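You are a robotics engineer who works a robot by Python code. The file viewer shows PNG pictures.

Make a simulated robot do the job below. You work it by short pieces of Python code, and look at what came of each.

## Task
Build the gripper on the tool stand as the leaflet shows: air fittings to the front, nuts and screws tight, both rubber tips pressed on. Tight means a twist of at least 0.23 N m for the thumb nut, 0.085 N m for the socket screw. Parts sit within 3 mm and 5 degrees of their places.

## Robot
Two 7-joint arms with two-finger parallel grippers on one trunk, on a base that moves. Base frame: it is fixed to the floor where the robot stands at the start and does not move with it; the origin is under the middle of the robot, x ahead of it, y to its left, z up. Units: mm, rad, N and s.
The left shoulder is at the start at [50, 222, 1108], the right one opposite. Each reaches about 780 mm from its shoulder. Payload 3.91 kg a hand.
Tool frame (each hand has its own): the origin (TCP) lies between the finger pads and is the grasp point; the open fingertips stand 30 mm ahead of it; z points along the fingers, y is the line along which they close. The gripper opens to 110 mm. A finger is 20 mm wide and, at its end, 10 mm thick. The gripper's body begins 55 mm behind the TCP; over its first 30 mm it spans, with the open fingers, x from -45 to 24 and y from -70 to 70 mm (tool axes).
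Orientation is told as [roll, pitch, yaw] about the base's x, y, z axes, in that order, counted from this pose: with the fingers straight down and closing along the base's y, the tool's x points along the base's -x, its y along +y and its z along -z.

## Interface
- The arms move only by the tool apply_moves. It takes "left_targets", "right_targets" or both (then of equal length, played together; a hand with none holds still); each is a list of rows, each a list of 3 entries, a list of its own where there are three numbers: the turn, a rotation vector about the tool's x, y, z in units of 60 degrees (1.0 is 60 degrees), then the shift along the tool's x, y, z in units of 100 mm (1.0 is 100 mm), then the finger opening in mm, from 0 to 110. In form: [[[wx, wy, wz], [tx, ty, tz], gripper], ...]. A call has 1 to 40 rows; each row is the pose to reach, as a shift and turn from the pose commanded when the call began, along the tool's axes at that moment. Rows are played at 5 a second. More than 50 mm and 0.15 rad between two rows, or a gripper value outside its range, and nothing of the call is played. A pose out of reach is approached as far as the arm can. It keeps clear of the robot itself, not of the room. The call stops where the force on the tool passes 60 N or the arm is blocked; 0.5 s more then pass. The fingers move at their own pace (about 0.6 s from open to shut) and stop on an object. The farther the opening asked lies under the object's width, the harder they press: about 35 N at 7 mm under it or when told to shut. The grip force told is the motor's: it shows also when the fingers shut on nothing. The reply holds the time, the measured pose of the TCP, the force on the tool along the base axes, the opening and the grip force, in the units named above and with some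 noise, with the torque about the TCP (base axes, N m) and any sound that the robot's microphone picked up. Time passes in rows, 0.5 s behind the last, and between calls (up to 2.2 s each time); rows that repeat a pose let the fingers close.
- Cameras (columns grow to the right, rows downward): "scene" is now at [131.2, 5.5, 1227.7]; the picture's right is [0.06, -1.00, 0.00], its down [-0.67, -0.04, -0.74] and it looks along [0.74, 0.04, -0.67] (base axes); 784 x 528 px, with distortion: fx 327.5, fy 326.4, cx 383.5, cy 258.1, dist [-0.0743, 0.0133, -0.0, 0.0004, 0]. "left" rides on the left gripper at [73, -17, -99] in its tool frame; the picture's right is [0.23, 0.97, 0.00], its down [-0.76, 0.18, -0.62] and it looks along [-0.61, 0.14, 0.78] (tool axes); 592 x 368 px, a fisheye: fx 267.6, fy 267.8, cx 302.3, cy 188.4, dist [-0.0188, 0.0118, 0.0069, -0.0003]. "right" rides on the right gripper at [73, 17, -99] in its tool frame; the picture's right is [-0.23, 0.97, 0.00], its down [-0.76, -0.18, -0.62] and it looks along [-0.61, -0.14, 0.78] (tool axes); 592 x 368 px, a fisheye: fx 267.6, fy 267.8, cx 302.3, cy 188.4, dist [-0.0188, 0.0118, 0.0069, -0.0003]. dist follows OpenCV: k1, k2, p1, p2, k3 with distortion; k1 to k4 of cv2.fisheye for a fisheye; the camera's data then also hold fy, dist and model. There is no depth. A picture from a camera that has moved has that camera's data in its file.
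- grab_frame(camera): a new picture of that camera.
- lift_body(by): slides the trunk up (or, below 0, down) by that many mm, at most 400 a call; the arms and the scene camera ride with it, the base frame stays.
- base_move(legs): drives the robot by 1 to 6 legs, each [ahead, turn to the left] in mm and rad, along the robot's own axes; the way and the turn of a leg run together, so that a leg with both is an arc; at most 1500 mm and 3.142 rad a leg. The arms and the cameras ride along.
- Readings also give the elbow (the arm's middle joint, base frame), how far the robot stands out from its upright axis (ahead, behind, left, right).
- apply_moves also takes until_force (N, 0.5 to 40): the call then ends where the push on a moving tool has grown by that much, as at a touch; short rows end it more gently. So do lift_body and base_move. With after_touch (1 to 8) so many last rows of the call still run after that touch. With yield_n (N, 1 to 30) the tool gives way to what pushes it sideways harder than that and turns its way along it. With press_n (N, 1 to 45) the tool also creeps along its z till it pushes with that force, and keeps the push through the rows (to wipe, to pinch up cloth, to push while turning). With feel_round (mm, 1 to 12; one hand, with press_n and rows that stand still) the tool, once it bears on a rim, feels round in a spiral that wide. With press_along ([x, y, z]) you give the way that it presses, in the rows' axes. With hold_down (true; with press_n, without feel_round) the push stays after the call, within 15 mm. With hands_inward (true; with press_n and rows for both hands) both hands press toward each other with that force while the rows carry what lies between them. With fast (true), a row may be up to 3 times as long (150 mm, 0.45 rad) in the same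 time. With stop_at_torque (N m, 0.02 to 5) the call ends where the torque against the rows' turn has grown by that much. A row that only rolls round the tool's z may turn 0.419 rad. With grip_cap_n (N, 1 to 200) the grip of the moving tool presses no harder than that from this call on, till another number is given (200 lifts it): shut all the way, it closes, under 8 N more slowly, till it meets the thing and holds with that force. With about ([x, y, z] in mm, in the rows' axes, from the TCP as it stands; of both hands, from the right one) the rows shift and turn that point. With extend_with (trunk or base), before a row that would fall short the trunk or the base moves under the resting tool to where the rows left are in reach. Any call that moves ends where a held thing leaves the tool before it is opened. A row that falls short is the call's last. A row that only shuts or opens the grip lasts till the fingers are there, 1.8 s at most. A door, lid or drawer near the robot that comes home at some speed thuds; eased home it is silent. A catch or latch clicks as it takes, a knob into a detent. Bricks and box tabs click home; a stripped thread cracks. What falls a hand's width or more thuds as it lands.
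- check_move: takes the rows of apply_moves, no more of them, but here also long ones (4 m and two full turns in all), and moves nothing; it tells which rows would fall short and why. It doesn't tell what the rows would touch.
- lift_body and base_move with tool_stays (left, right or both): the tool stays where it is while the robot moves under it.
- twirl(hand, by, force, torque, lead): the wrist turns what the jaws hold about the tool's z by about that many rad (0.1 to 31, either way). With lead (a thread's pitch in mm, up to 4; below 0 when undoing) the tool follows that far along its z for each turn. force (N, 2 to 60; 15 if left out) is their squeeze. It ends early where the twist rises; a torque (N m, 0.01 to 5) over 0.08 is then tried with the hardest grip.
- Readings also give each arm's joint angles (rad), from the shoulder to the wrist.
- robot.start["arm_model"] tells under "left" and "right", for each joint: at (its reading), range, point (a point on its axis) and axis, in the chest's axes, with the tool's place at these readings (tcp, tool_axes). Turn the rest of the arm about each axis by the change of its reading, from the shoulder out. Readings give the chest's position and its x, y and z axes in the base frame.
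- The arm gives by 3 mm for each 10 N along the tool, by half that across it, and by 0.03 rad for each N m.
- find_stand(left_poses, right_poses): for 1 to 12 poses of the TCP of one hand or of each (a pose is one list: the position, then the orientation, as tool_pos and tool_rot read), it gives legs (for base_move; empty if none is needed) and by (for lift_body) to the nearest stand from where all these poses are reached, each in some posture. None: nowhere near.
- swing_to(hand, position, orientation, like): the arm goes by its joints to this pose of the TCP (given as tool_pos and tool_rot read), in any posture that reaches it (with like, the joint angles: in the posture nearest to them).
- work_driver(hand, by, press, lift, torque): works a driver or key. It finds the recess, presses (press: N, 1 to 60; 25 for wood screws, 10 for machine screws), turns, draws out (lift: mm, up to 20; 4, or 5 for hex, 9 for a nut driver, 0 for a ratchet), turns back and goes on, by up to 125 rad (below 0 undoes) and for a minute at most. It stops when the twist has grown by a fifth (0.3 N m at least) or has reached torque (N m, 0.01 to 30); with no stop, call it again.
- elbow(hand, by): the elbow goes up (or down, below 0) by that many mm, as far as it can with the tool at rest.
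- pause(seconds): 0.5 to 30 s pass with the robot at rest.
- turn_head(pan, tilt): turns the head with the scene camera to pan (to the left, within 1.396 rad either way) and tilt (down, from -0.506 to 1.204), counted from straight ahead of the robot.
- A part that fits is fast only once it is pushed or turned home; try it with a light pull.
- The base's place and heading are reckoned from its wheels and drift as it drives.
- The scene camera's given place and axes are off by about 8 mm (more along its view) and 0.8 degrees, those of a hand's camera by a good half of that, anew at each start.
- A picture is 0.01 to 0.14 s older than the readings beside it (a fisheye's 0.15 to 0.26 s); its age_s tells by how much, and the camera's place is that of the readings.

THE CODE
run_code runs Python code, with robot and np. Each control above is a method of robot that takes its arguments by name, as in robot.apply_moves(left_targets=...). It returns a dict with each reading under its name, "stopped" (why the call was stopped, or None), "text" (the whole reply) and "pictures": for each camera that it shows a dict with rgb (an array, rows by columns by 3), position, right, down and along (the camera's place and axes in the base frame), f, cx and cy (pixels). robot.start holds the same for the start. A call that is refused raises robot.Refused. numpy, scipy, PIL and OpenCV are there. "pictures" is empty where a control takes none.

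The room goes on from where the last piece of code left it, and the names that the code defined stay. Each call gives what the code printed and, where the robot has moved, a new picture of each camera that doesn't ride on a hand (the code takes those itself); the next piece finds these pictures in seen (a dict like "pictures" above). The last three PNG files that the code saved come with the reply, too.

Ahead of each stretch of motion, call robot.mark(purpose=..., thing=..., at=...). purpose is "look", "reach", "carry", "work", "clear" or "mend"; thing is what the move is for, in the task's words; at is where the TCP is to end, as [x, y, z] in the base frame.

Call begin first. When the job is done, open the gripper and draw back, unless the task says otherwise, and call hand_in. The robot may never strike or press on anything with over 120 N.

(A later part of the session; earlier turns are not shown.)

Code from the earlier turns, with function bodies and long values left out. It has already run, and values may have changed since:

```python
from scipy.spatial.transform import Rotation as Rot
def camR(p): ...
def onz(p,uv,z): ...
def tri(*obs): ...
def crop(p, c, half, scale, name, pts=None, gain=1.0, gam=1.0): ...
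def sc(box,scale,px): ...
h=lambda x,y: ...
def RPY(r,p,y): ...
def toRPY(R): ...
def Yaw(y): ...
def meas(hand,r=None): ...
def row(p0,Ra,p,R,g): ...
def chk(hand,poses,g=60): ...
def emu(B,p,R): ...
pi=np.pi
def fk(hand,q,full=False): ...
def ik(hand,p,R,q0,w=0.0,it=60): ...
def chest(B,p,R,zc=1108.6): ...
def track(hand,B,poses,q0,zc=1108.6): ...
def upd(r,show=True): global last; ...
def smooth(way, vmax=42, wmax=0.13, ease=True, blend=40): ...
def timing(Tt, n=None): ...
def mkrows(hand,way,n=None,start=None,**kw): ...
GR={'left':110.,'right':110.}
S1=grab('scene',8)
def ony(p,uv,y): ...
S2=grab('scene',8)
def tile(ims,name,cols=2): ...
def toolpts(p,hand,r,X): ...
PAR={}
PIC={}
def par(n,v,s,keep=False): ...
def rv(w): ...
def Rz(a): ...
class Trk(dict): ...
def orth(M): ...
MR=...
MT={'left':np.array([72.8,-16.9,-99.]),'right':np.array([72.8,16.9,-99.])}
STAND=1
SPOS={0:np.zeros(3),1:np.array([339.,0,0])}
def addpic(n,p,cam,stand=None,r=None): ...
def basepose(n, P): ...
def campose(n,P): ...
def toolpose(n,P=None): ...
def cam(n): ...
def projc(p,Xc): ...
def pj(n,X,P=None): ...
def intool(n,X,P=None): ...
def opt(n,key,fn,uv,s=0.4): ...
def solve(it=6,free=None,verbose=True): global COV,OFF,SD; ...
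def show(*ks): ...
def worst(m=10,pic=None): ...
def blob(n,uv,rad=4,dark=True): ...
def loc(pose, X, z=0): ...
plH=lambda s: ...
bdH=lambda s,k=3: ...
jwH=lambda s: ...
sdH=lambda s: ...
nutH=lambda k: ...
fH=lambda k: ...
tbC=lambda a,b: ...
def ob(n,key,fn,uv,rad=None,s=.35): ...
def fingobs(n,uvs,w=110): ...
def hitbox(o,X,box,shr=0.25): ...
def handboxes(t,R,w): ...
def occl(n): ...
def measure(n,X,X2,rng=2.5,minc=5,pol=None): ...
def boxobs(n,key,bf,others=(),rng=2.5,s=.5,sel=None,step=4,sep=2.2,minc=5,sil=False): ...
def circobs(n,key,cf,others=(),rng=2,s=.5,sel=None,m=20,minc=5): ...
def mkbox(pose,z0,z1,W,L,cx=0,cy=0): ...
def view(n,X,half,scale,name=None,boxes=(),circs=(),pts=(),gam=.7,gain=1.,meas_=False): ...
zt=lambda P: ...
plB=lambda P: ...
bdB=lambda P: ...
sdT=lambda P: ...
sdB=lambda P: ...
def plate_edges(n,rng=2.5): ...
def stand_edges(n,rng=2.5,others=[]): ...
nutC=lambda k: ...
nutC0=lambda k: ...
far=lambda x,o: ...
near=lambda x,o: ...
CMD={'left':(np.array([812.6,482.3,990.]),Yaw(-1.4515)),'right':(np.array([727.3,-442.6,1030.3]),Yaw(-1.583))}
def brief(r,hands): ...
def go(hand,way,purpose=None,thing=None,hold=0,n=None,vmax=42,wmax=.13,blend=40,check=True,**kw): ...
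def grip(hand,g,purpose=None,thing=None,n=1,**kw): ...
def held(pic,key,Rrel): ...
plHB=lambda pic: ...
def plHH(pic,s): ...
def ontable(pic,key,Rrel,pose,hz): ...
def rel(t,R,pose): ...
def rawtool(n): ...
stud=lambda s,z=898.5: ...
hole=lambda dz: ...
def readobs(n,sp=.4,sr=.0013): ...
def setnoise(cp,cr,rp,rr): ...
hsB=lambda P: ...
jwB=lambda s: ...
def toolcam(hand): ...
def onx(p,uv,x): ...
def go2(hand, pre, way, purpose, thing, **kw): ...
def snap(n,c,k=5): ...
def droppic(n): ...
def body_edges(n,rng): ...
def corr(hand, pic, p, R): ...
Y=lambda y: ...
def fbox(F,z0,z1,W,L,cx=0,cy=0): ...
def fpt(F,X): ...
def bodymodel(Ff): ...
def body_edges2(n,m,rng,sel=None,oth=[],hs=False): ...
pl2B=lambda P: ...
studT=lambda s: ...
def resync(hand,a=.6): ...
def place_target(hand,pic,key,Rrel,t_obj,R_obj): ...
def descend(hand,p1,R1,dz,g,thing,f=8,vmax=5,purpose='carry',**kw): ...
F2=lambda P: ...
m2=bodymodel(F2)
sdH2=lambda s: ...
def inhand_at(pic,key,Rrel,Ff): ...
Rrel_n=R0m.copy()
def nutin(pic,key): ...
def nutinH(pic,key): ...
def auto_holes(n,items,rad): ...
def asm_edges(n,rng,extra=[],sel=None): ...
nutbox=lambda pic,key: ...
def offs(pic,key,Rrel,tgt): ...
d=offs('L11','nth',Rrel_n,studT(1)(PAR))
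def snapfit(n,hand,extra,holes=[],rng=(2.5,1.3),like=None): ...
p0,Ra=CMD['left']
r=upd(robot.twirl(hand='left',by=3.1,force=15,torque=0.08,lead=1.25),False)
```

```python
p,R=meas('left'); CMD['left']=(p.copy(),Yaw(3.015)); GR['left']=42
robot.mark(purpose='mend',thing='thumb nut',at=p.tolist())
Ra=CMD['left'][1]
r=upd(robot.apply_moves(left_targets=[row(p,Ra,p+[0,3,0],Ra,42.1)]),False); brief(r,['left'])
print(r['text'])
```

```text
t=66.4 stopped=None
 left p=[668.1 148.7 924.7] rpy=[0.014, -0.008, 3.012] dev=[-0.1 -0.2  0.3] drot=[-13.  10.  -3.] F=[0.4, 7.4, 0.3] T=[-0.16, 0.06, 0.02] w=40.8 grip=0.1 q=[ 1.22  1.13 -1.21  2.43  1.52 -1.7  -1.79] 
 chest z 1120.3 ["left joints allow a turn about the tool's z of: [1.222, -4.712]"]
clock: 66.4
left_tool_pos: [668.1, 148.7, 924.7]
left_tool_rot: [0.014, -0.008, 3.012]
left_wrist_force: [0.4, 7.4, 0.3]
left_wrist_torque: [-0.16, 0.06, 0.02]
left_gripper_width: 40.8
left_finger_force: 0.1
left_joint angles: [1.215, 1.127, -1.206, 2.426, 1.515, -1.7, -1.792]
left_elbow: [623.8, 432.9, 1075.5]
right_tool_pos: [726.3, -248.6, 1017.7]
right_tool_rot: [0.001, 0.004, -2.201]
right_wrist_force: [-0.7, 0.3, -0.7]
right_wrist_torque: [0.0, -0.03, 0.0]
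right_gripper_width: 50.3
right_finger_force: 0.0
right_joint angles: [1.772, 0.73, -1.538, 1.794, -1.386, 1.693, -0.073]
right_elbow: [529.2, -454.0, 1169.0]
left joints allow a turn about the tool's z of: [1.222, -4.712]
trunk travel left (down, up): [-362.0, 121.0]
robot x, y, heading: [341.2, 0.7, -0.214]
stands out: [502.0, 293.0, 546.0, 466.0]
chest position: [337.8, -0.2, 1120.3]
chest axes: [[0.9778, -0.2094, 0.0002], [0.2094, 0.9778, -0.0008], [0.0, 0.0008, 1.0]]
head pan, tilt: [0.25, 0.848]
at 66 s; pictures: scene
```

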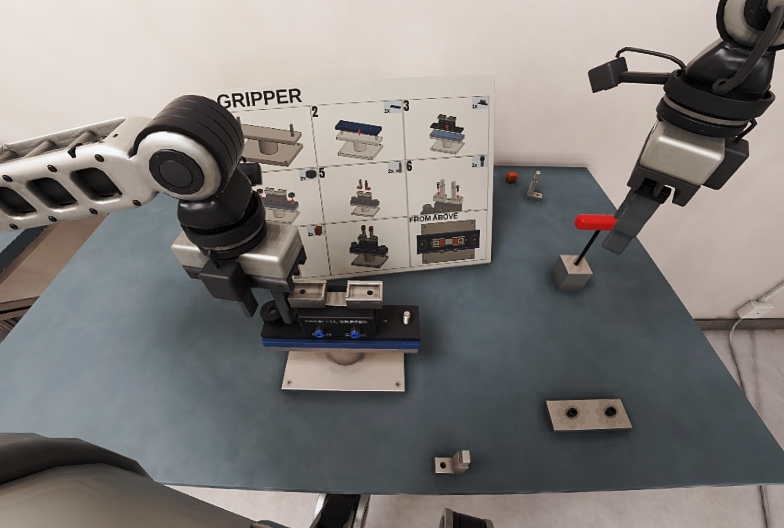

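```python
C0=np.array([669.0,143.0,925.0]); Ra=Yaw(3.012); pc=C0+[0,3,0]
ys=PAR['stand'][2]; y0=ys-np.radians(47); dy=(y0-3.012)%(2*pi); print(dy)
def rollrow(Ra,dp,ang,g):   # ang: clockwise from above (about the tool's z)
    return [[0,0,ang/(pi/3)],(Ra.T@np.array(dp,float)/100).tolist(),float(g)]
rows=[rollrow(Ra,[0,3,0],0,41),rollrow(Ra,[0,3,10],0,41),rollrow(Ra,[0,3,24],0,41),rollrow(Ra,[0,0,31],0,35)]
for k in range(1,8): rows.append(rollrow(Ra,[0,0,31],-dy*k/7,35))
rows+=[rollrow(Ra,[0,-3,28],-dy,35),rollrow(Ra,[0,-3,14],-dy,34),rollrow(Ra,[0,-3,4],-dy,34),rollrow(Ra,[0,-3,0],-dy,34),rollrow(Ra,[0,-3,0],-dy,34),rollrow(Ra,[0,-3,0],-dy,34)]
robot.mark(purpose='mend',thing='thumb nut',at=C0.tolist())
r=upd(robot.apply_moves(left_targets=rows),False); CMD['left']=(C0.copy(),Yaw(y0)); GR['left']=34; brief(r,['left'])
snapfit('L15','left',[nutbox('L15','nth')],[('sL',sdH(1)),('sR',sdH(-1))],like='L13')
t,R=toolpose('L15'); print('stud - tool',studT(1)(PAR)-t,toRPY(R)*1000)
view('L15',(300,150),(80,65),7,'a.png',circs=[nutin('L15','nth')],pts=[studT(1)(PAR)],gam=.5)
```

```text
2.480272419515502
t=70.1 stopped=None
 left p=[668.2 144.7 924. ] rpy=[-0.011, 0.0, -0.794] dev=[-0.8  1.7 -1. ] drot=[-8.  8. -3.] F=[0.2, 0.1, 0.2] T=[-0.01, 0.01, -0.01] w=33.8 grip=0.1 q=[ 1.26  1.11 -1.24  2.42  1.52 -1.69  0.71] 
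 chest z 1118.1 ["left joints allow a turn about the tool's z of: [3.665, -2.269]"]
sL [ 1.2 -1.5]; sR [ 0.6 -1.7]; [(1.8, ('L15', 'read')), (1.5, ('L15', 'bdB')), (0.9, ('L15', 'sR')), (0.8, ('L15', 'sL'))]
stud - tool [ -0.93  -1.83 -24.82] [ -13.02   -4.92 -790.8 ]
at 70 s; pictures: scene, a.png
```

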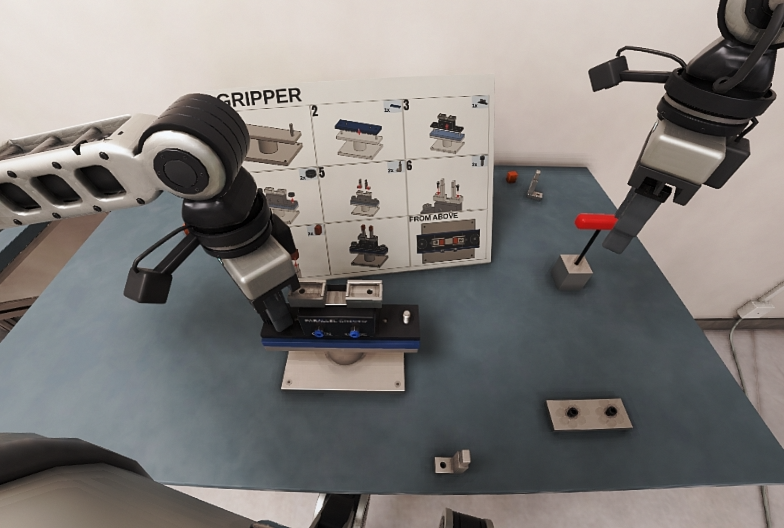

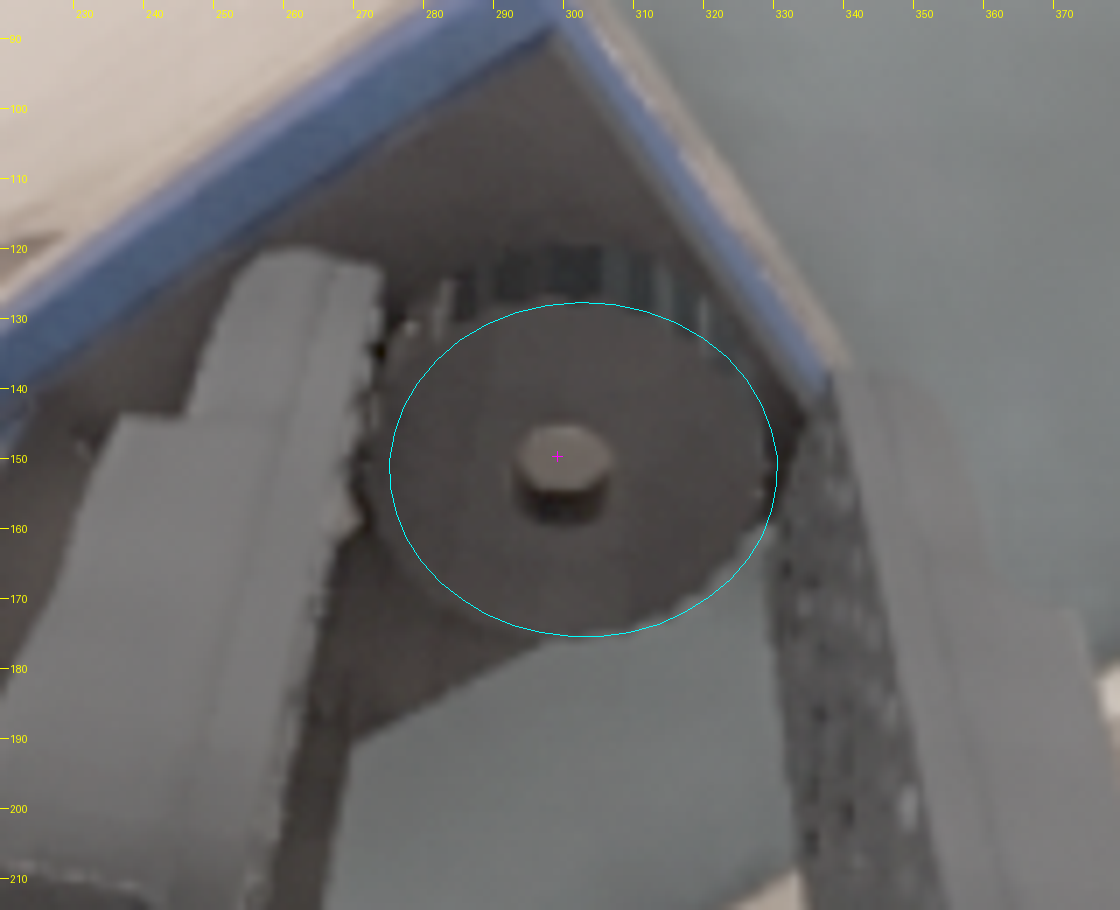

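```python
def strokes(hand,n,ang=1.5,gs=26.2,go_=33.5,lead=1.25,pre=None,tq=.15,thing='thumb nut',back=True):
    p0,R0_=CMD[hand]; rows=[]; p,R=(p0,R0_) if pre is None else pre
    if pre is not None: rows.append(row(p0,R0_,p,R,go_))
    fr=[.24,.515,.79,1]; dz=lead*ang/(2*pi); z=0
    P_=lambda z:p+R[:,2]*z; Q=lambda a:R@Rz(a)
    for k in range(n):
        rows.append(row(p0,R0_,P_(z),Q(0),gs))
        for f in fr+[1]: rows.append(row(p0,R0_,P_(z+dz*f),Q(ang*f),gs))
        z+=dz
        rows.append(row(p0,R0_,P_(z),Q(ang),go_))
        for f in fr+([1] if k<n-1 else []): rows.append(row(p0,R0_,P_(z),Q(ang*(1-f)),go_))
    robot.mark(purpose='work',thing=thing,at=P_(z).tolist())
    r=upd(robot.apply_moves(**{hand+'_targets':rows},stop_at_torque=tq),False)
    if not r['stopped']: CMD[hand]=(P_(z),R); GR[hand]=go_
    else: CMD[hand]=(p,R)
    brief(r,[hand]); return r
p0,Ra=CMD['left']
# the tracked command is level; the real one leans a little, so lean it back
rows_pre=(p0+[-.5,-1.2,0],rv(np.array([.006,-.005,0]))@Ra)
r=strokes('left',3,pre=rows_pre)
if not r['stopped']: CMD['left']=(CMD['left'][0],Ra)
snap('L16','left')
view('L16',(300,150),(80,65),7,'a.png',gam=.5)
```

```text
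t=79.3 stopped=stopped in row 29 (left hand): the torque grew by the amount asked; the commanded pose is now the measured one
 left p=[667.2 140.6 923.7] rpy=[-0.008, -0.008, -1.451] dev=[-1.3 -1.2 -1.3] drot=[ -15.   11. -660.] F=[-0.9, -0.2, -0.2] T=[-0.07, 0.06, -0.05] w=27.5 grip=6.8 q=[ 1.25  1.1  -1.23  2.43  1.52 -1.7   0.06] 
 chest z 1116.7 ["left joints allow a turn about the tool's z of: [2.967, -2.967]", 'stopped in row 29 (left hand): the torque grew by the amount asked; the commanded pose is now the measured one']
at 79 s; pictures: scene, a.png
```

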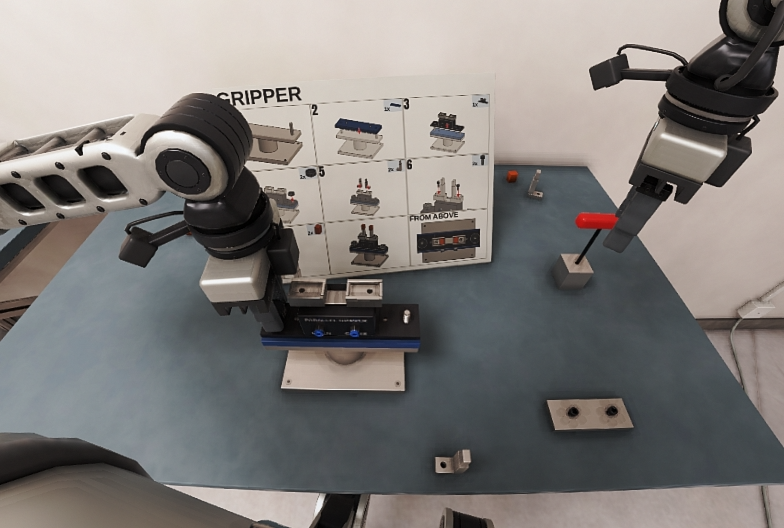

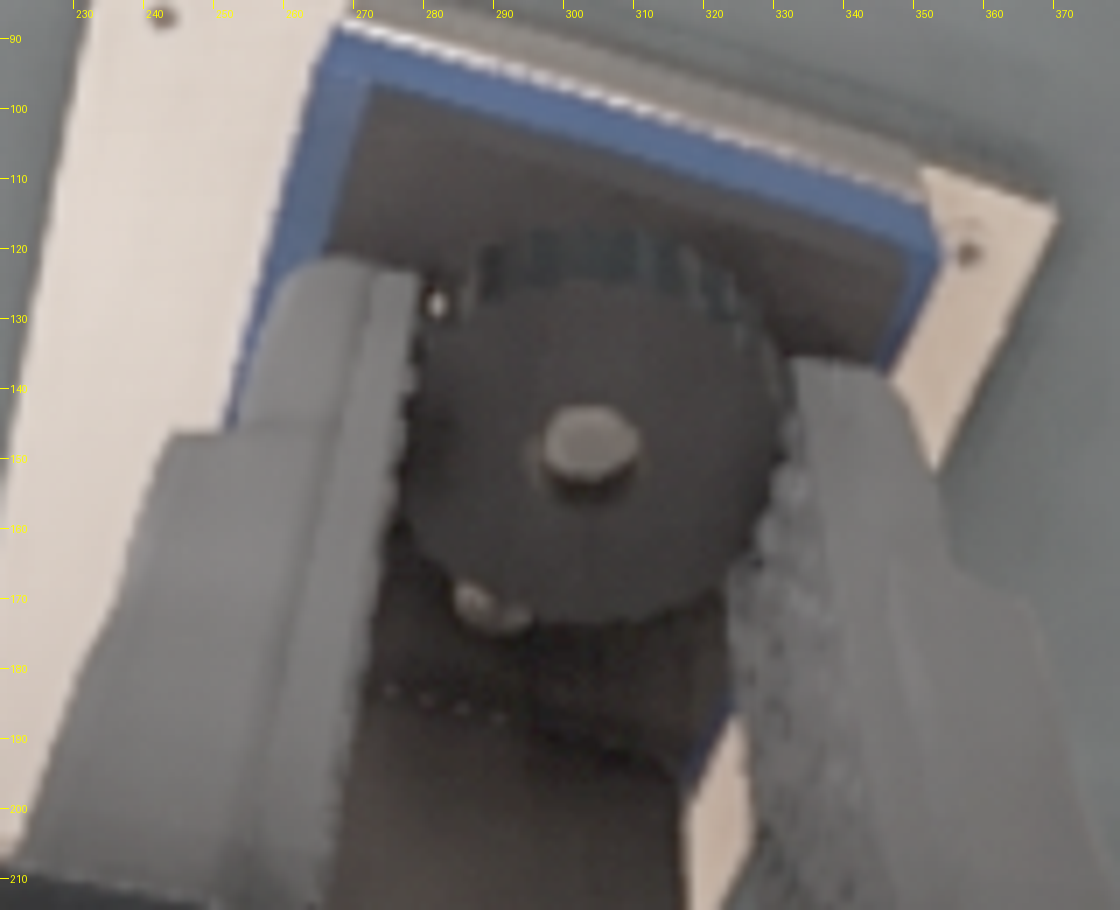

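```python
def initpose(n,hand,like):
    tb,Rb=toolpose(like); tm,Rm=meas(hand,PIC[like]['r']); t1,R1=meas(hand,PIC[n]['r'])
    t=t1+tb-tm; R=Rb@Rm.T@R1; Rc=R@MR[hand]; tc_=t+R@MT[hand]; s=PAR['st%d'%STAND]; Z=Rz(s[2]); o=SPOS[STAND]
    tc_=Z.T@(tc_-o-[s[0],s[1],0])+o; Rc=Z.T@Rc
    PAR['n_'+n]=np.r_[tc_-PIC[n]['t'],Rot.from_matrix(PIC[n]['R'].T@Rc).as_rotvec()]
def fitpic(n,hand,extra,holes=[],rng=(2.5,1.3),like=None):
    if like: initpose(n,hand,like)
    readobs(n,1.2,.0015)
    if holes: auto_holes(n,holes,3.5)
    for g in rng:
        asm_edges(n,g,extra); solve(3,free=lambda k:k=='n_'+n,verbose=False)
    worst(4,[n])
fitpic('L16','left',[nutbox('L16','nth')],[('sL',sdH(1)),('sL2',sdH2(1))],like='L13')
print(toolpose('L16')[0],toRPY(toolpose('L16')[1])*1000)
snap('S16','scene')
def nutat(s,z): return (np.r_[studT(s)(PAR)[:2],z],np.eye(3),14.1)
tile([view('L16',(303,148),(40,38),9,None,circs=[nutat(1,901.5),nutat(1,884),(studT(1)(PAR),np.eye(3),3.4)],gam=.5),view('L16',(303,148),(40,38),9,None,gam=.4),
view('L13',(303,148),(40,38),9,None,circs=[nutat(1,904),nutat(1,884)],gam=.5),view('S16',studT(1)(PAR),(25,25),14,None,circs=[nutat(1,901.5),nutat(1,884)],gam=.45)],'a.png')
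```

```text
sL [-0.5  0.2]; sL2 [-0.7 -0.6]; [(2.9, ('L16', 'sL2')), (2.2, ('L16', 'sL')), (1.3, ('L16', 'sdB')), (1.1, ('L16', 'read'))]
[665.69 142.17 923.81] [   -8.57   -11.   -1451.49]
at 79 s; pictures: a.png
```

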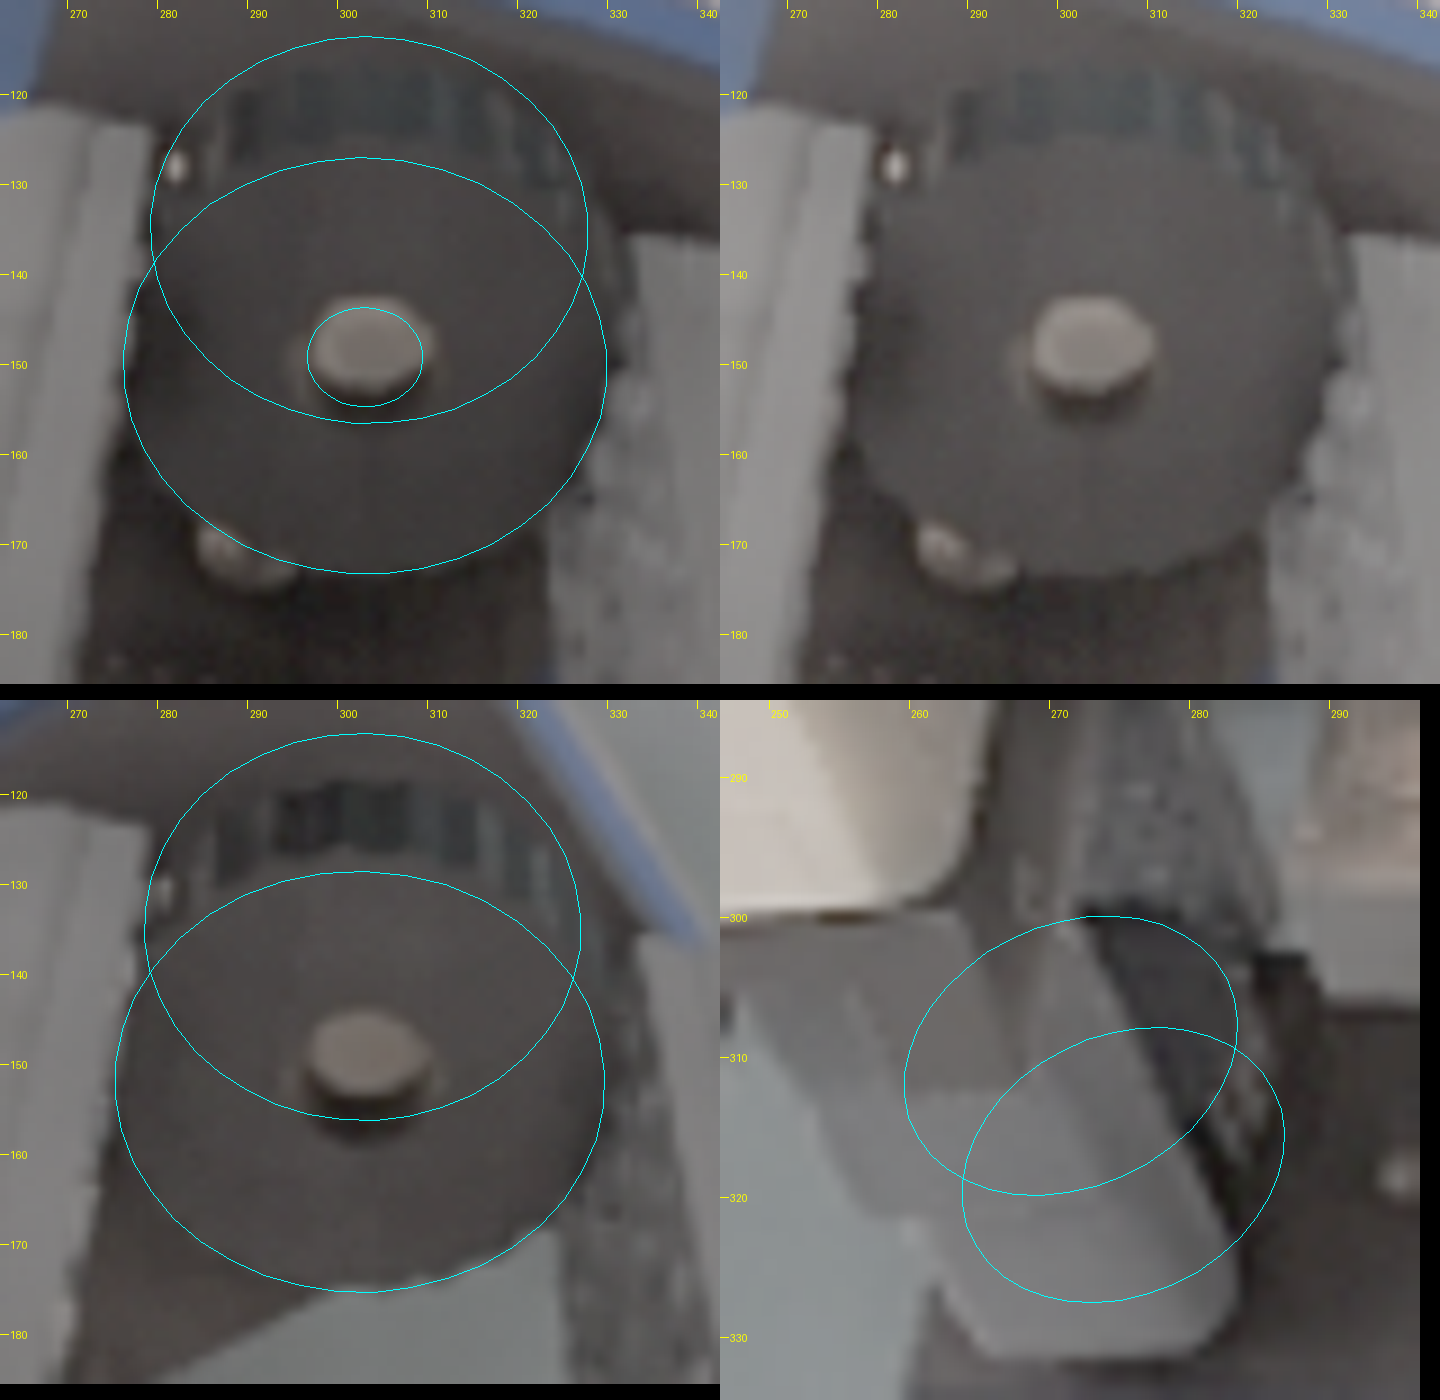

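```python
def yawof(R): return np.arctan2(-R[1,0],-R[0,0])
def wrap(a): return (a+pi)%(2*pi)-pi
def strokes(hand,yA,nmax=3,ang=1.5,gs=26.2,go_=33.5,lead=1.25,tq=.25,shift=(0,0,0),level=False,thing='thumb nut',endback=True):
    p0,R0_=CMD[hand]; a=wrap(yA-yawof(R0_)); p=p0+np.array(shift,float)
    R=Yaw(yA) if level else R0_@Rz(-a); rows=[]; z=0; shut=GR[hand]<28
    P_=lambda z:p+R[:,2]*z; Q=lambda a:R@Rz(a); info=[]
    def add(a,z,g): rows.append(row(p0,R0_,P_(z),Q(a),g)); info.append((a,z,g))
    def sweep(a0,a1,g,dz):
        nonlocal z
        m=max(1,int(np.ceil(abs(a1-a0)/.385))); fr=[.24,.515,.79,1] if m==4 else np.arange(1,m+1)/m
        for f in fr: add(a0+(a1-a0)*f,z+dz*f,g)
        z+=dz
    if level or np.any(shift): add(a,0,GR[hand])
    if not shut and a>.1: sweep(a,0,go_,0); add(0,z,go_); a=0
    for k in range(nmax):
        if len(rows)+(6 if not shut else 5)>40: break
        if not shut: add(a,z,gs)
        if ang-a>.1: sweep(a,ang,gs,lead*(ang-a)/(2*pi)); add(ang,z,gs); a=ang
        shut=True
        if len(rows)+5>40: break
        add(a,z,go_); sweep(a,0,go_,0); a=0; shut=False
        if len(rows)+7<=40 and k<nmax-1: add(0,z,go_)
        else: break
    robot.mark(purpose='work',thing=thing,at=P_(z).tolist())
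    r=upd(robot.apply_moves(**{hand+'_targets':rows},stop_at_torque=tq),False)
    if not r['stopped']: CMD[hand]=(P_(z),Q(info[-1][0])); GR[hand]=info[-1][2]
    else:
        import re; i=int(re.search(r'row (\d+)',r['stopped']).group(1))-1; CMD[hand]=meas(hand); GR[hand]=info[i][2]; print('stop at',info[i])
    brief(r,[hand]); print(' rows',len(rows)); return r
CMD['left']=meas('left'); GR['left']=26.2
r=strokes('left',y0,nmax=4,level=True)
snap('L17','left'); view('L17',(303,148),(60,45),8,'a.png',gam=.45)
```

```text
t=88.0 stopped=None
 left p=[667.2 141.8 922.9] rpy=[-0.001, 0.0, -0.795] dev=[ 0.    1.2  -0.04] drot=[-1.  1. -4.] F=[-0.9, 0.7, 0.7] T=[-0.01, -0.01, 0.0] w=33.9 grip=0.0 q=[ 1.21  1.09 -1.2   2.43  1.49 -1.72  0.72] 
 chest z 1117.4 ["left joints allow a turn about the tool's z of: [3.665, -2.269]"]
 rows 34
at 88 s; pictures: scene, a.png
```

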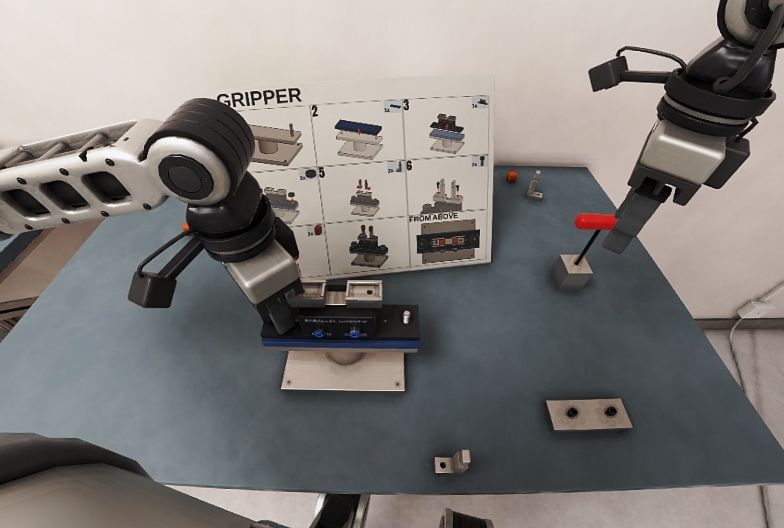

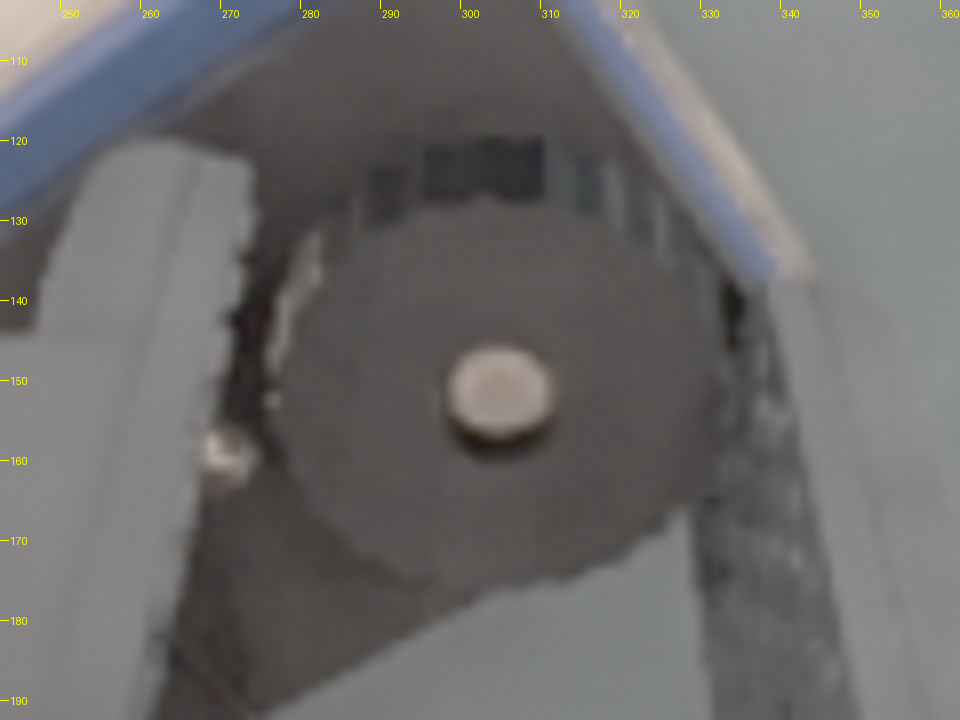

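```python
for i in range(3):
    r=strokes('left',y0,nmax=4,shift=(.5,.5,0) if i==0 else (0,0,0))
    if r['stopped']: break
snap('L18','left'); view('L18',(303,148),(60,45),8,'a.png',gam=.45)
```

```text
t=97.2 stopped=None
 left p=[667.  141.6 921.2] rpy=[-0.001, 0.004, -0.793] dev=[-0.7   0.5  -0.84] drot=[ 2.  4. -2.] F=[-0.2, 1.0, -0.2] T=[-0.01, -0.03, -0.06] w=33.9 grip=0.1 q=[ 1.26  1.09 -1.24  2.43  1.52 -1.72  0.73] 
 chest z 1113.5 ["left joints allow a turn about the tool's z of: [3.665, -2.269]"]
 rows 36
t=106.5 stopped=None
 left p=[667.1 141.9 921. ] rpy=[0.003, -0.001, -0.794] dev=[-0.6   0.8  -0.15] drot=[ 1. -3. -3.] F=[0.0, 0.0, 0.3] T=[0.02, 0.01, -0.01] w=33.1 grip=0.0 q=[ 1.24  1.09 -1.23  2.43  1.5  -1.72  0.73] 
 chest z 1116.5 ["left joints allow a turn about the tool's z of: [3.665, -2.269]"]
 rows 35
t=115.7 stopped=None
 left p=[667.6 141.7 920.3] rpy=[0.002, 0.001, -0.791] dev=[-0.1   0.6   0.05] drot=[ 2. -1. -0.] F=[-1.0, -0.1, -1.2] T=[-0.03, -0.02, 0.01] w=33.3 grip=0.1 q=[ 1.21  1.09 -1.22  2.43  1.48 -1.71  0.72] 
 chest z 1120.2 ["left joints allow a turn about the tool's z of: [3.665, -2.269]"]
 rows 35
at 116 s; pictures: scene, a.png
```

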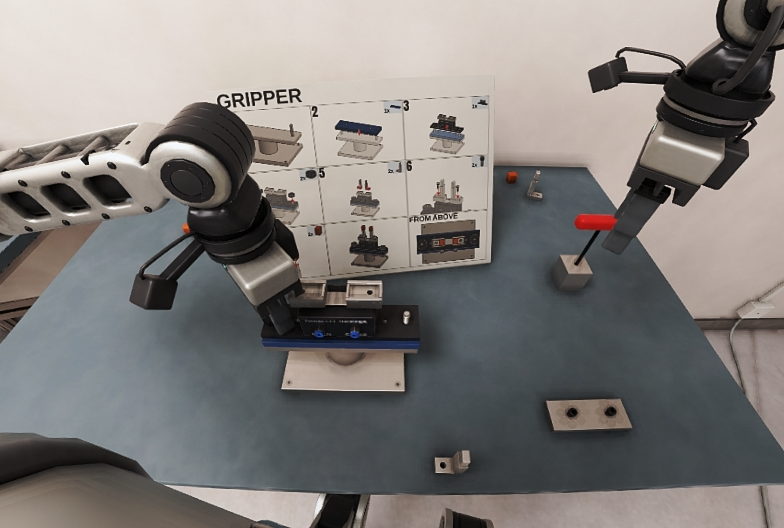

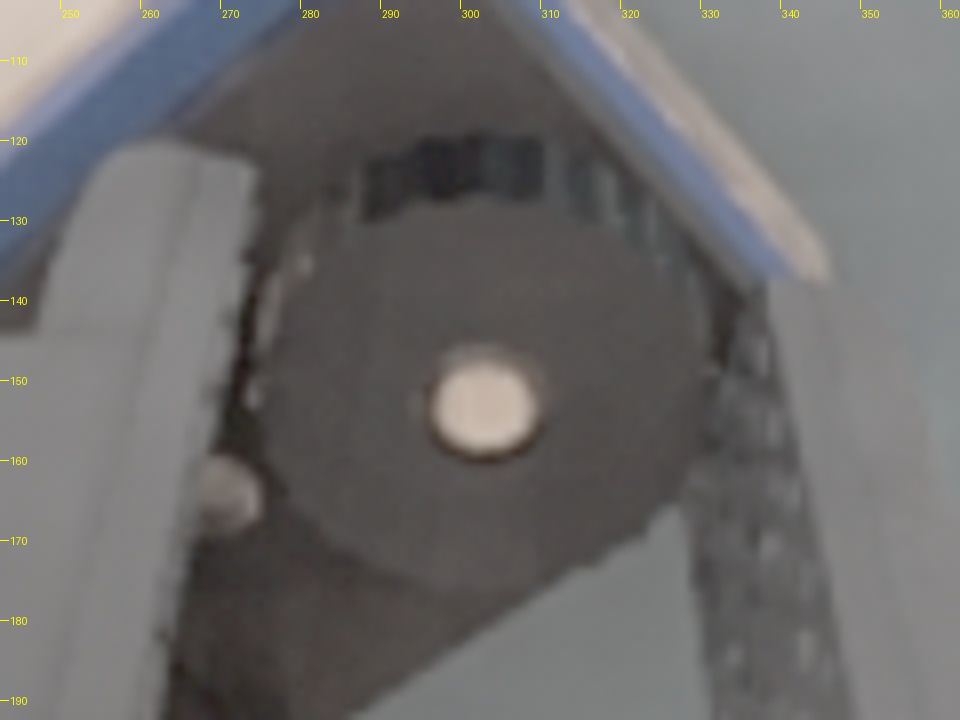

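```python
for i in range(2):
    r=strokes('left',y0,nmax=4)
    if r['stopped']: break
snap('L19','left'); view('L19',(303,148),(60,45),8,'a.png',gam=.45)
```

```text
t=124.7 stopped=None
 left p=[668.1 141.6 920.6] rpy=[0.002, -0.003, -0.791] dev=[0.4  0.5  1.24] drot=[-1. -4. -0.] F=[0.6, -0.4, -0.4] T=[0.03, 0.0, -0.01] w=34.0 grip=0.1 q=[ 1.23  1.1  -1.23  2.43  1.49 -1.71  0.72] 
 chest z 1117.4 ["left joints allow a turn about the tool's z of: [3.665, -2.269]"]
 rows 35
stop at (1.185, np.float64(0.5341637777521737), 26.2)
t=130.1 stopped=stopped in row 16 (left hand): the torque grew by the amount asked; the commanded pose is now the measured one
 left p=[665.1 141.5 919.1] rpy=[-0.004, -0.002, -1.779] dev=[0. 0. 0.] drot=[0. 0. 0.] F=[-0.8, 0.3, 0.1] T=[-0.03, -0.03, -0.05] w=28.8 grip=13.6 q=[ 1.23  1.09 -1.23  2.43  1.5  -1.71 -0.26] 
 chest z 1116.5 ["left joints allow a turn about the tool's z of: [2.618, -3.142]", 'stopped in row 16 (left hand): the torque grew by the amount asked; the commanded pose is now the measured one']
 rows 35
at 130 s; pictures: scene, a.png
```

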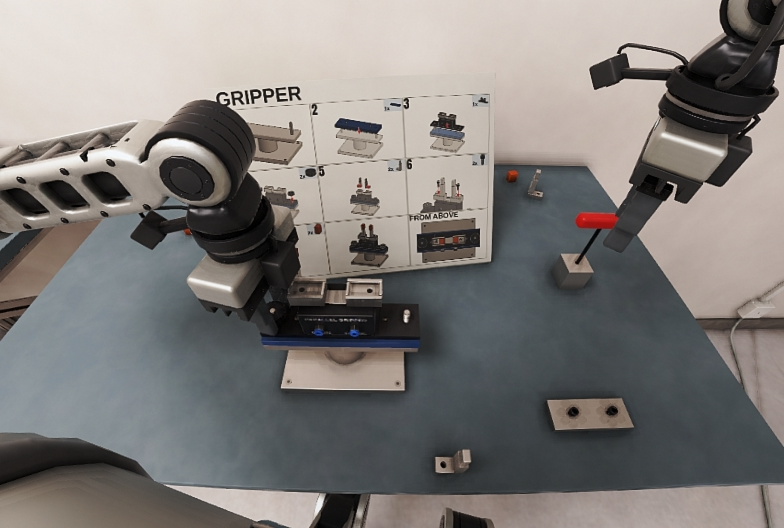

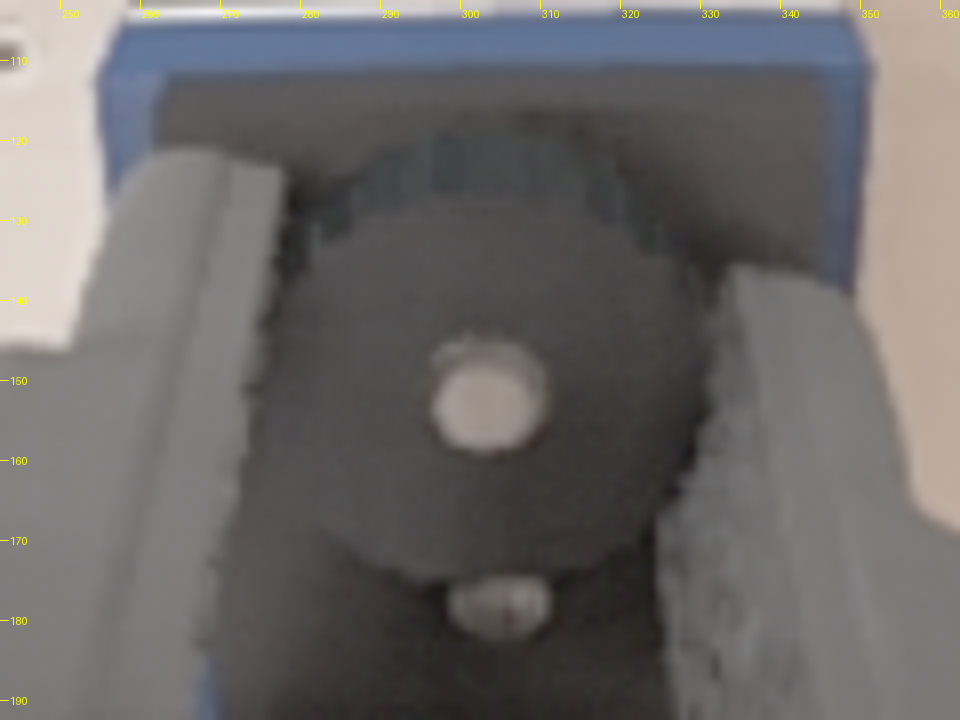

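```python
def tighten(hand,ang,step,tq,g=15,thing='thumb nut'):
    p0,R0_=CMD[hand]; rows=[row(p0,R0_,p0,R0_,g)] if GR[hand]!=g else []
    n=int(round(ang/step)); rows+=[row(p0,R0_,p0,R0_@Rz(step*(k+1)),g) for k in range(n)]
    y_=yawof(meas(hand)[1]); robot.mark(purpose='work',thing=thing,at=p0.tolist())
    r=upd(robot.apply_moves(**{hand+'_targets':rows},stop_at_torque=tq),False); GR[hand]=g
    CMD[hand]=meas(hand) if r['stopped'] else (p0,R0_@Rz(step*n))
    brief(r,[hand]); print(' turned',wrap(y_-yawof(meas(hand)[1]))); return r
r=tighten('left',.48,.02,.35)
```

```text
t=136.8 stopped=stopped in row 25 (left hand): the torque grew by the amount asked; the commanded pose is now the measured one
 left p=[665.9 141.7 918.8] rpy=[-0.005, -0.003, -2.205] dev=[0. 0. 0.] drot=[0. 0. 0.] F=[0.6, 0.3, 0.6] T=[0.01, 0.04, -0.05] w=28.1 grip=33.3 q=[ 1.22  1.09 -1.23  2.44  1.5  -1.71 -0.68] 
 chest z 1116.4 ["left joints allow a turn about the tool's z of: [2.269, -3.665]", 'stopped in row 25 (left hand): the torque grew by the amount asked; the commanded pose is now the measured one']
 turned 0.42600000000000016
at 137 s; pictures: scene
```

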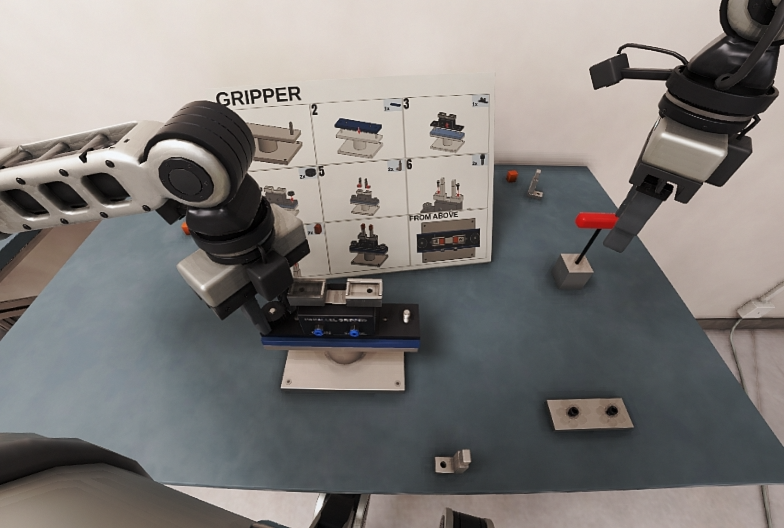

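```python
def holdtwist(hand,a,n=5,thing='thumb nut'):
    p0,R0_=CMD[hand]; y_=yawof(meas(hand)[1]); robot.mark(purpose='work',thing=thing,at=p0.tolist())
    r=upd(robot.apply_moves(**{hand+'_targets':[row(p0,R0_,p0,R0_@Rz(a),GR[hand])]*n}),False); CMD[hand]=(p0,R0_@Rz(a)); brief(r,[hand]); print(' turned',wrap(y_-yawof(meas(hand)[1]))); return r
r=holdtwist('left',.02,4); print([l for l in r['text'].split('\n') if 'mean' in l or 'torque' in l])
```

```text
t=137.6 stopped=None
 left p=[665.9 141.7 918.8] rpy=[-0.005, -0.002, -2.215] dev=[0. 0. 0.] drot=[ 1. -1. 10.] F=[0.8, -0.6, -1.1] T=[-0.02, 0.04, 0.25] w=28.1 grip=32.8 q=[ 1.22  1.09 -1.23  2.44  1.5  -1.71 -0.69] 
 chest z 1116.5 ["left joints allow a turn about the tool's z of: [2.269, -3.665]"]
 turned 0.009999999999999787
['left_mean force: [-0.1, -0.14, 0.04]', 'left_wrist_torque: [-0.02, 0.04, 0.25]', 'right_mean force: [0.35, -0.27, 0.45]', 'right_wrist_torque: [0.01, -0.03, -0.03]']
at 138 s; pictures: scene
```

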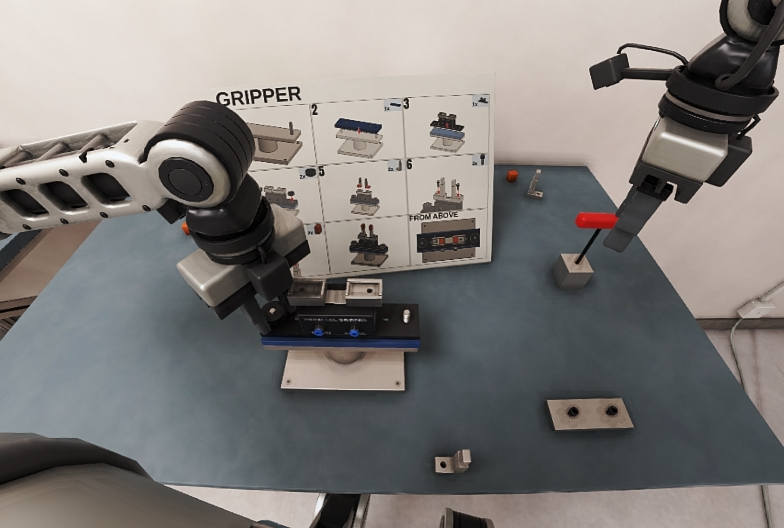

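```python
def turnread(hand,a,n=4,hold=1,thing='thumb nut',tq=None):
    p0,R0_=CMD[hand]; y_=yawof(meas(hand)[1]); robot.mark(purpose='work',thing=thing,at=p0.tolist())
    rows=[row(p0,R0_,p0,R0_@Rz(a*min(1,(k+1)/n)),GR[hand]) for k in range(n+hold)]
    r=upd(robot.apply_moves(**{hand+'_targets':rows},**({} if tq is None else {'stop_at_torque':tq})),False); CMD[hand]=meas(hand) if r['stopped'] else (p0,R0_@Rz(a)); brief(r,[hand]); print(' turned',wrap(y_-yawof(meas(hand)[1]))); return r
r=turnread('left',.1,5,0,tq=.25)
```

```text
t=139.6 stopped=None
 left p=[665.7 141.8 918.8] rpy=[-0.004, -0.001, -2.312] dev=[-0.2  0.1  0. ] drot=[ 1. -2. 13.] F=[-1.1, 0.2, -0.3] T=[-0.01, 0.03, 0.38] w=28.1 grip=33.3 q=[ 1.22  1.09 -1.23  2.44  1.5  -1.72 -0.79] 
 chest z 1116.5 ["left joints allow a turn about the tool's z of: [2.094, -3.665]"]
 turned 0.09699999999999998
at 140 s; pictures: scene
```

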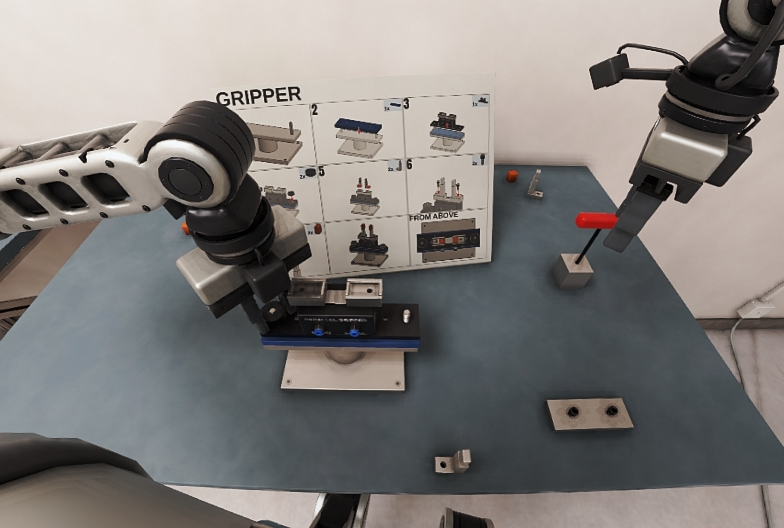

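```python
snap('S20','scene')
tile([crop(S2,(212,95),(20,16),10,None,gam=2.5,gain=1.2),crop(S2,(490,80),(20,16),10,None,gam=2.5,gain=1.2),crop(S1,(297,86),(20,16),10,None,gam=2.5,gain=1.2),crop(S1,(467,80),(20,16),10,None,gam=2.5,gain=1.2)],'a.png')
TL=tri((cam('S2'),np.array([205.3,88.5])),(cam('S1'),np.array([291.8,80.5])));TRr=tri((cam('S2'),np.array([495,72.5])),(cam('S1'),np.array([471.5,75.5])))
BL=onz(cam('S2'),(244.3,286),799);BR=onz(cam('S2'),(490.5,261),799); print(TL,TRr,BL,BR)
B1=(338.3,-.2,-.2107)
def armpts(hand,B,p,R,q0,zc):
    q,e,mg,el=ik(hand,*chest(B,p,R,zc),q0,w=.05); _,_,P,_=fk(hand,q,True)
    W=P@Rz(B[2]).T+[B[0],B[1],zc]; return q,e,W[1],W[3],W[5]
print(armpts('left',B1,[980,329,833],Yaw(-pi/2),[1.2,.6,-1.2,.6,1.5,-1.5,-1.4],1116))
print(chk('left',[([690,300,985],Yaw(-pi/2)),([880,400,940],Yaw(-pi/2)),([980,329,885],Yaw(-pi/2)),([980,329,833],Yaw(-pi/2))]))
```

```text
(array([ 916.84,  267.37, 1063.3 ]), [[-0.3, -0.4], [0.2, 0.3]]) (array([ 980.81, -142.74, 1063.95]), [[0.2, -0.1], [-0.1, 0.1]]) [773.91 245.7  799.  ] [ 845.2  -170.97  799.  ]
(array([ 1.29,  0.74, -1.28,  0.65,  1.37, -1.47, -1.46]), np.float64(0.00025517760800189204), array([ 433.67,  206.63, 1116.  ]), array([ 693.54,  340.67, 1057.02]), array([ 979.95,  328.91, 1023.  ]))
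every row is in reach
at 140 s; pictures: scene, a.png
```

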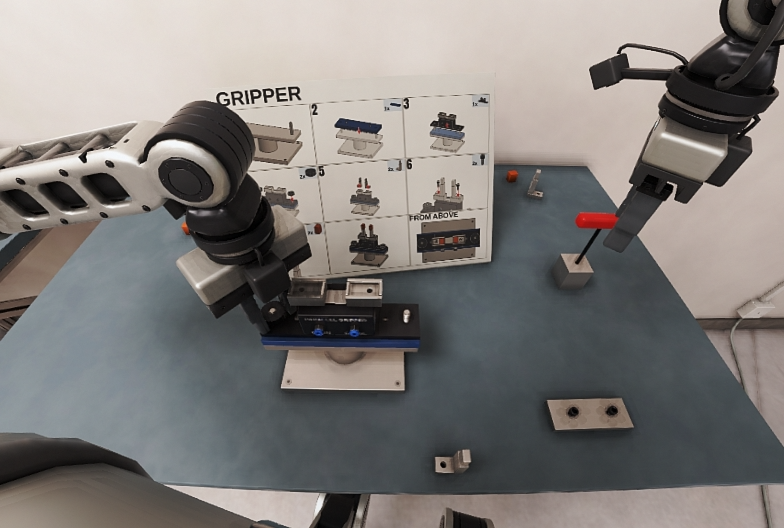

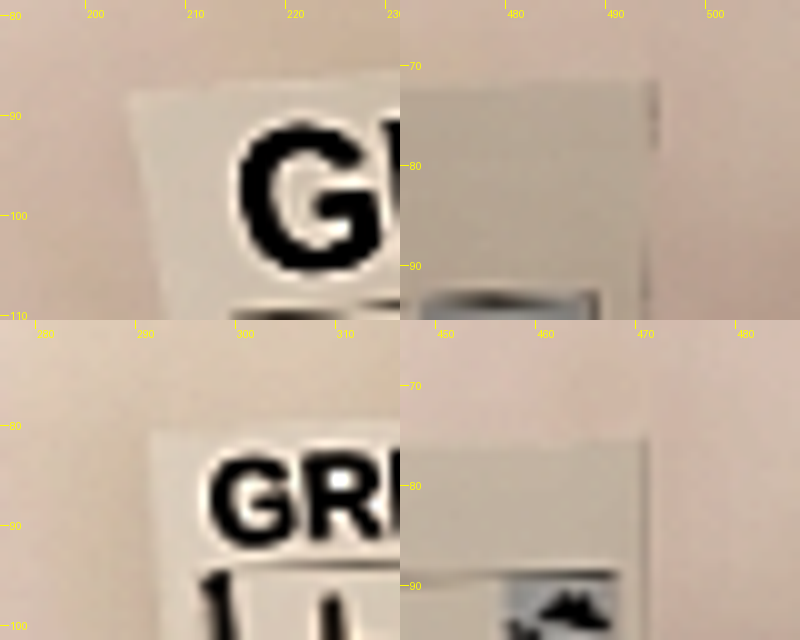

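```python
p0,Ra=CMD['left']; Rb=Ra@Rz(-.05)
go2('left',[(p0,Ra,33.5),(p0,Rb,33.5)],[(p0+[0,0,28],Rb,34)],'clear','thumb nut')
n2=PAR['nut2']; Rn2=Yaw(-pi/2+.1)
go('left',[([700,290,965],Yaw(-1.95),46),([870,395,935],Yaw(-1.6),46),([n2[0],n2[1]+8,905],Rn2,46),([n2[0],n2[1],875],Rn2,46)],'reach','thumb nut',hold=2,blend=50)
snap('L20','left'); snap('S21','scene')
view('L20',(296,184),(296,184),2,'a.png',circs=[nutC('nut2')],gam=.7)
```

```text
t=140.9 stopped=None
 left p=[664.9 140.9 947.4] rpy=[-0.005, -0.002, -2.277] dev=[-1.  -0.8  0.6] drot=[ 1. -1. -2.] F=[0.0, -0.3, 0.0] T=[-0.03, 0.02, -0.02] w=33.3 grip=0.1 q=[ 1.29  1.08 -1.17  2.43  1.6  -1.77 -0.73] 
 chest z 1116.5 ["left joints allow a turn about the tool's z of: [2.269, -3.665]"]
t=144.3 stopped=None
 left p=[977.1 330.  874.8] rpy=[0.002, 0.004, -1.469] dev=[-2.86  0.74 -0.2 ] drot=[ 4. -2.  2.] F=[0.4, -0.7, -0.7] T=[0.0, 0.01, 0.01] w=45.4 grip=0.2 q=[ 1.29  0.78 -1.13  0.76  1.26 -1.59 -1.32] 
 chest z 1120.0 ["left joints allow a turn about the tool's z of: [1.571, -4.363]"]
at 144 s; pictures: scene, a.png
```

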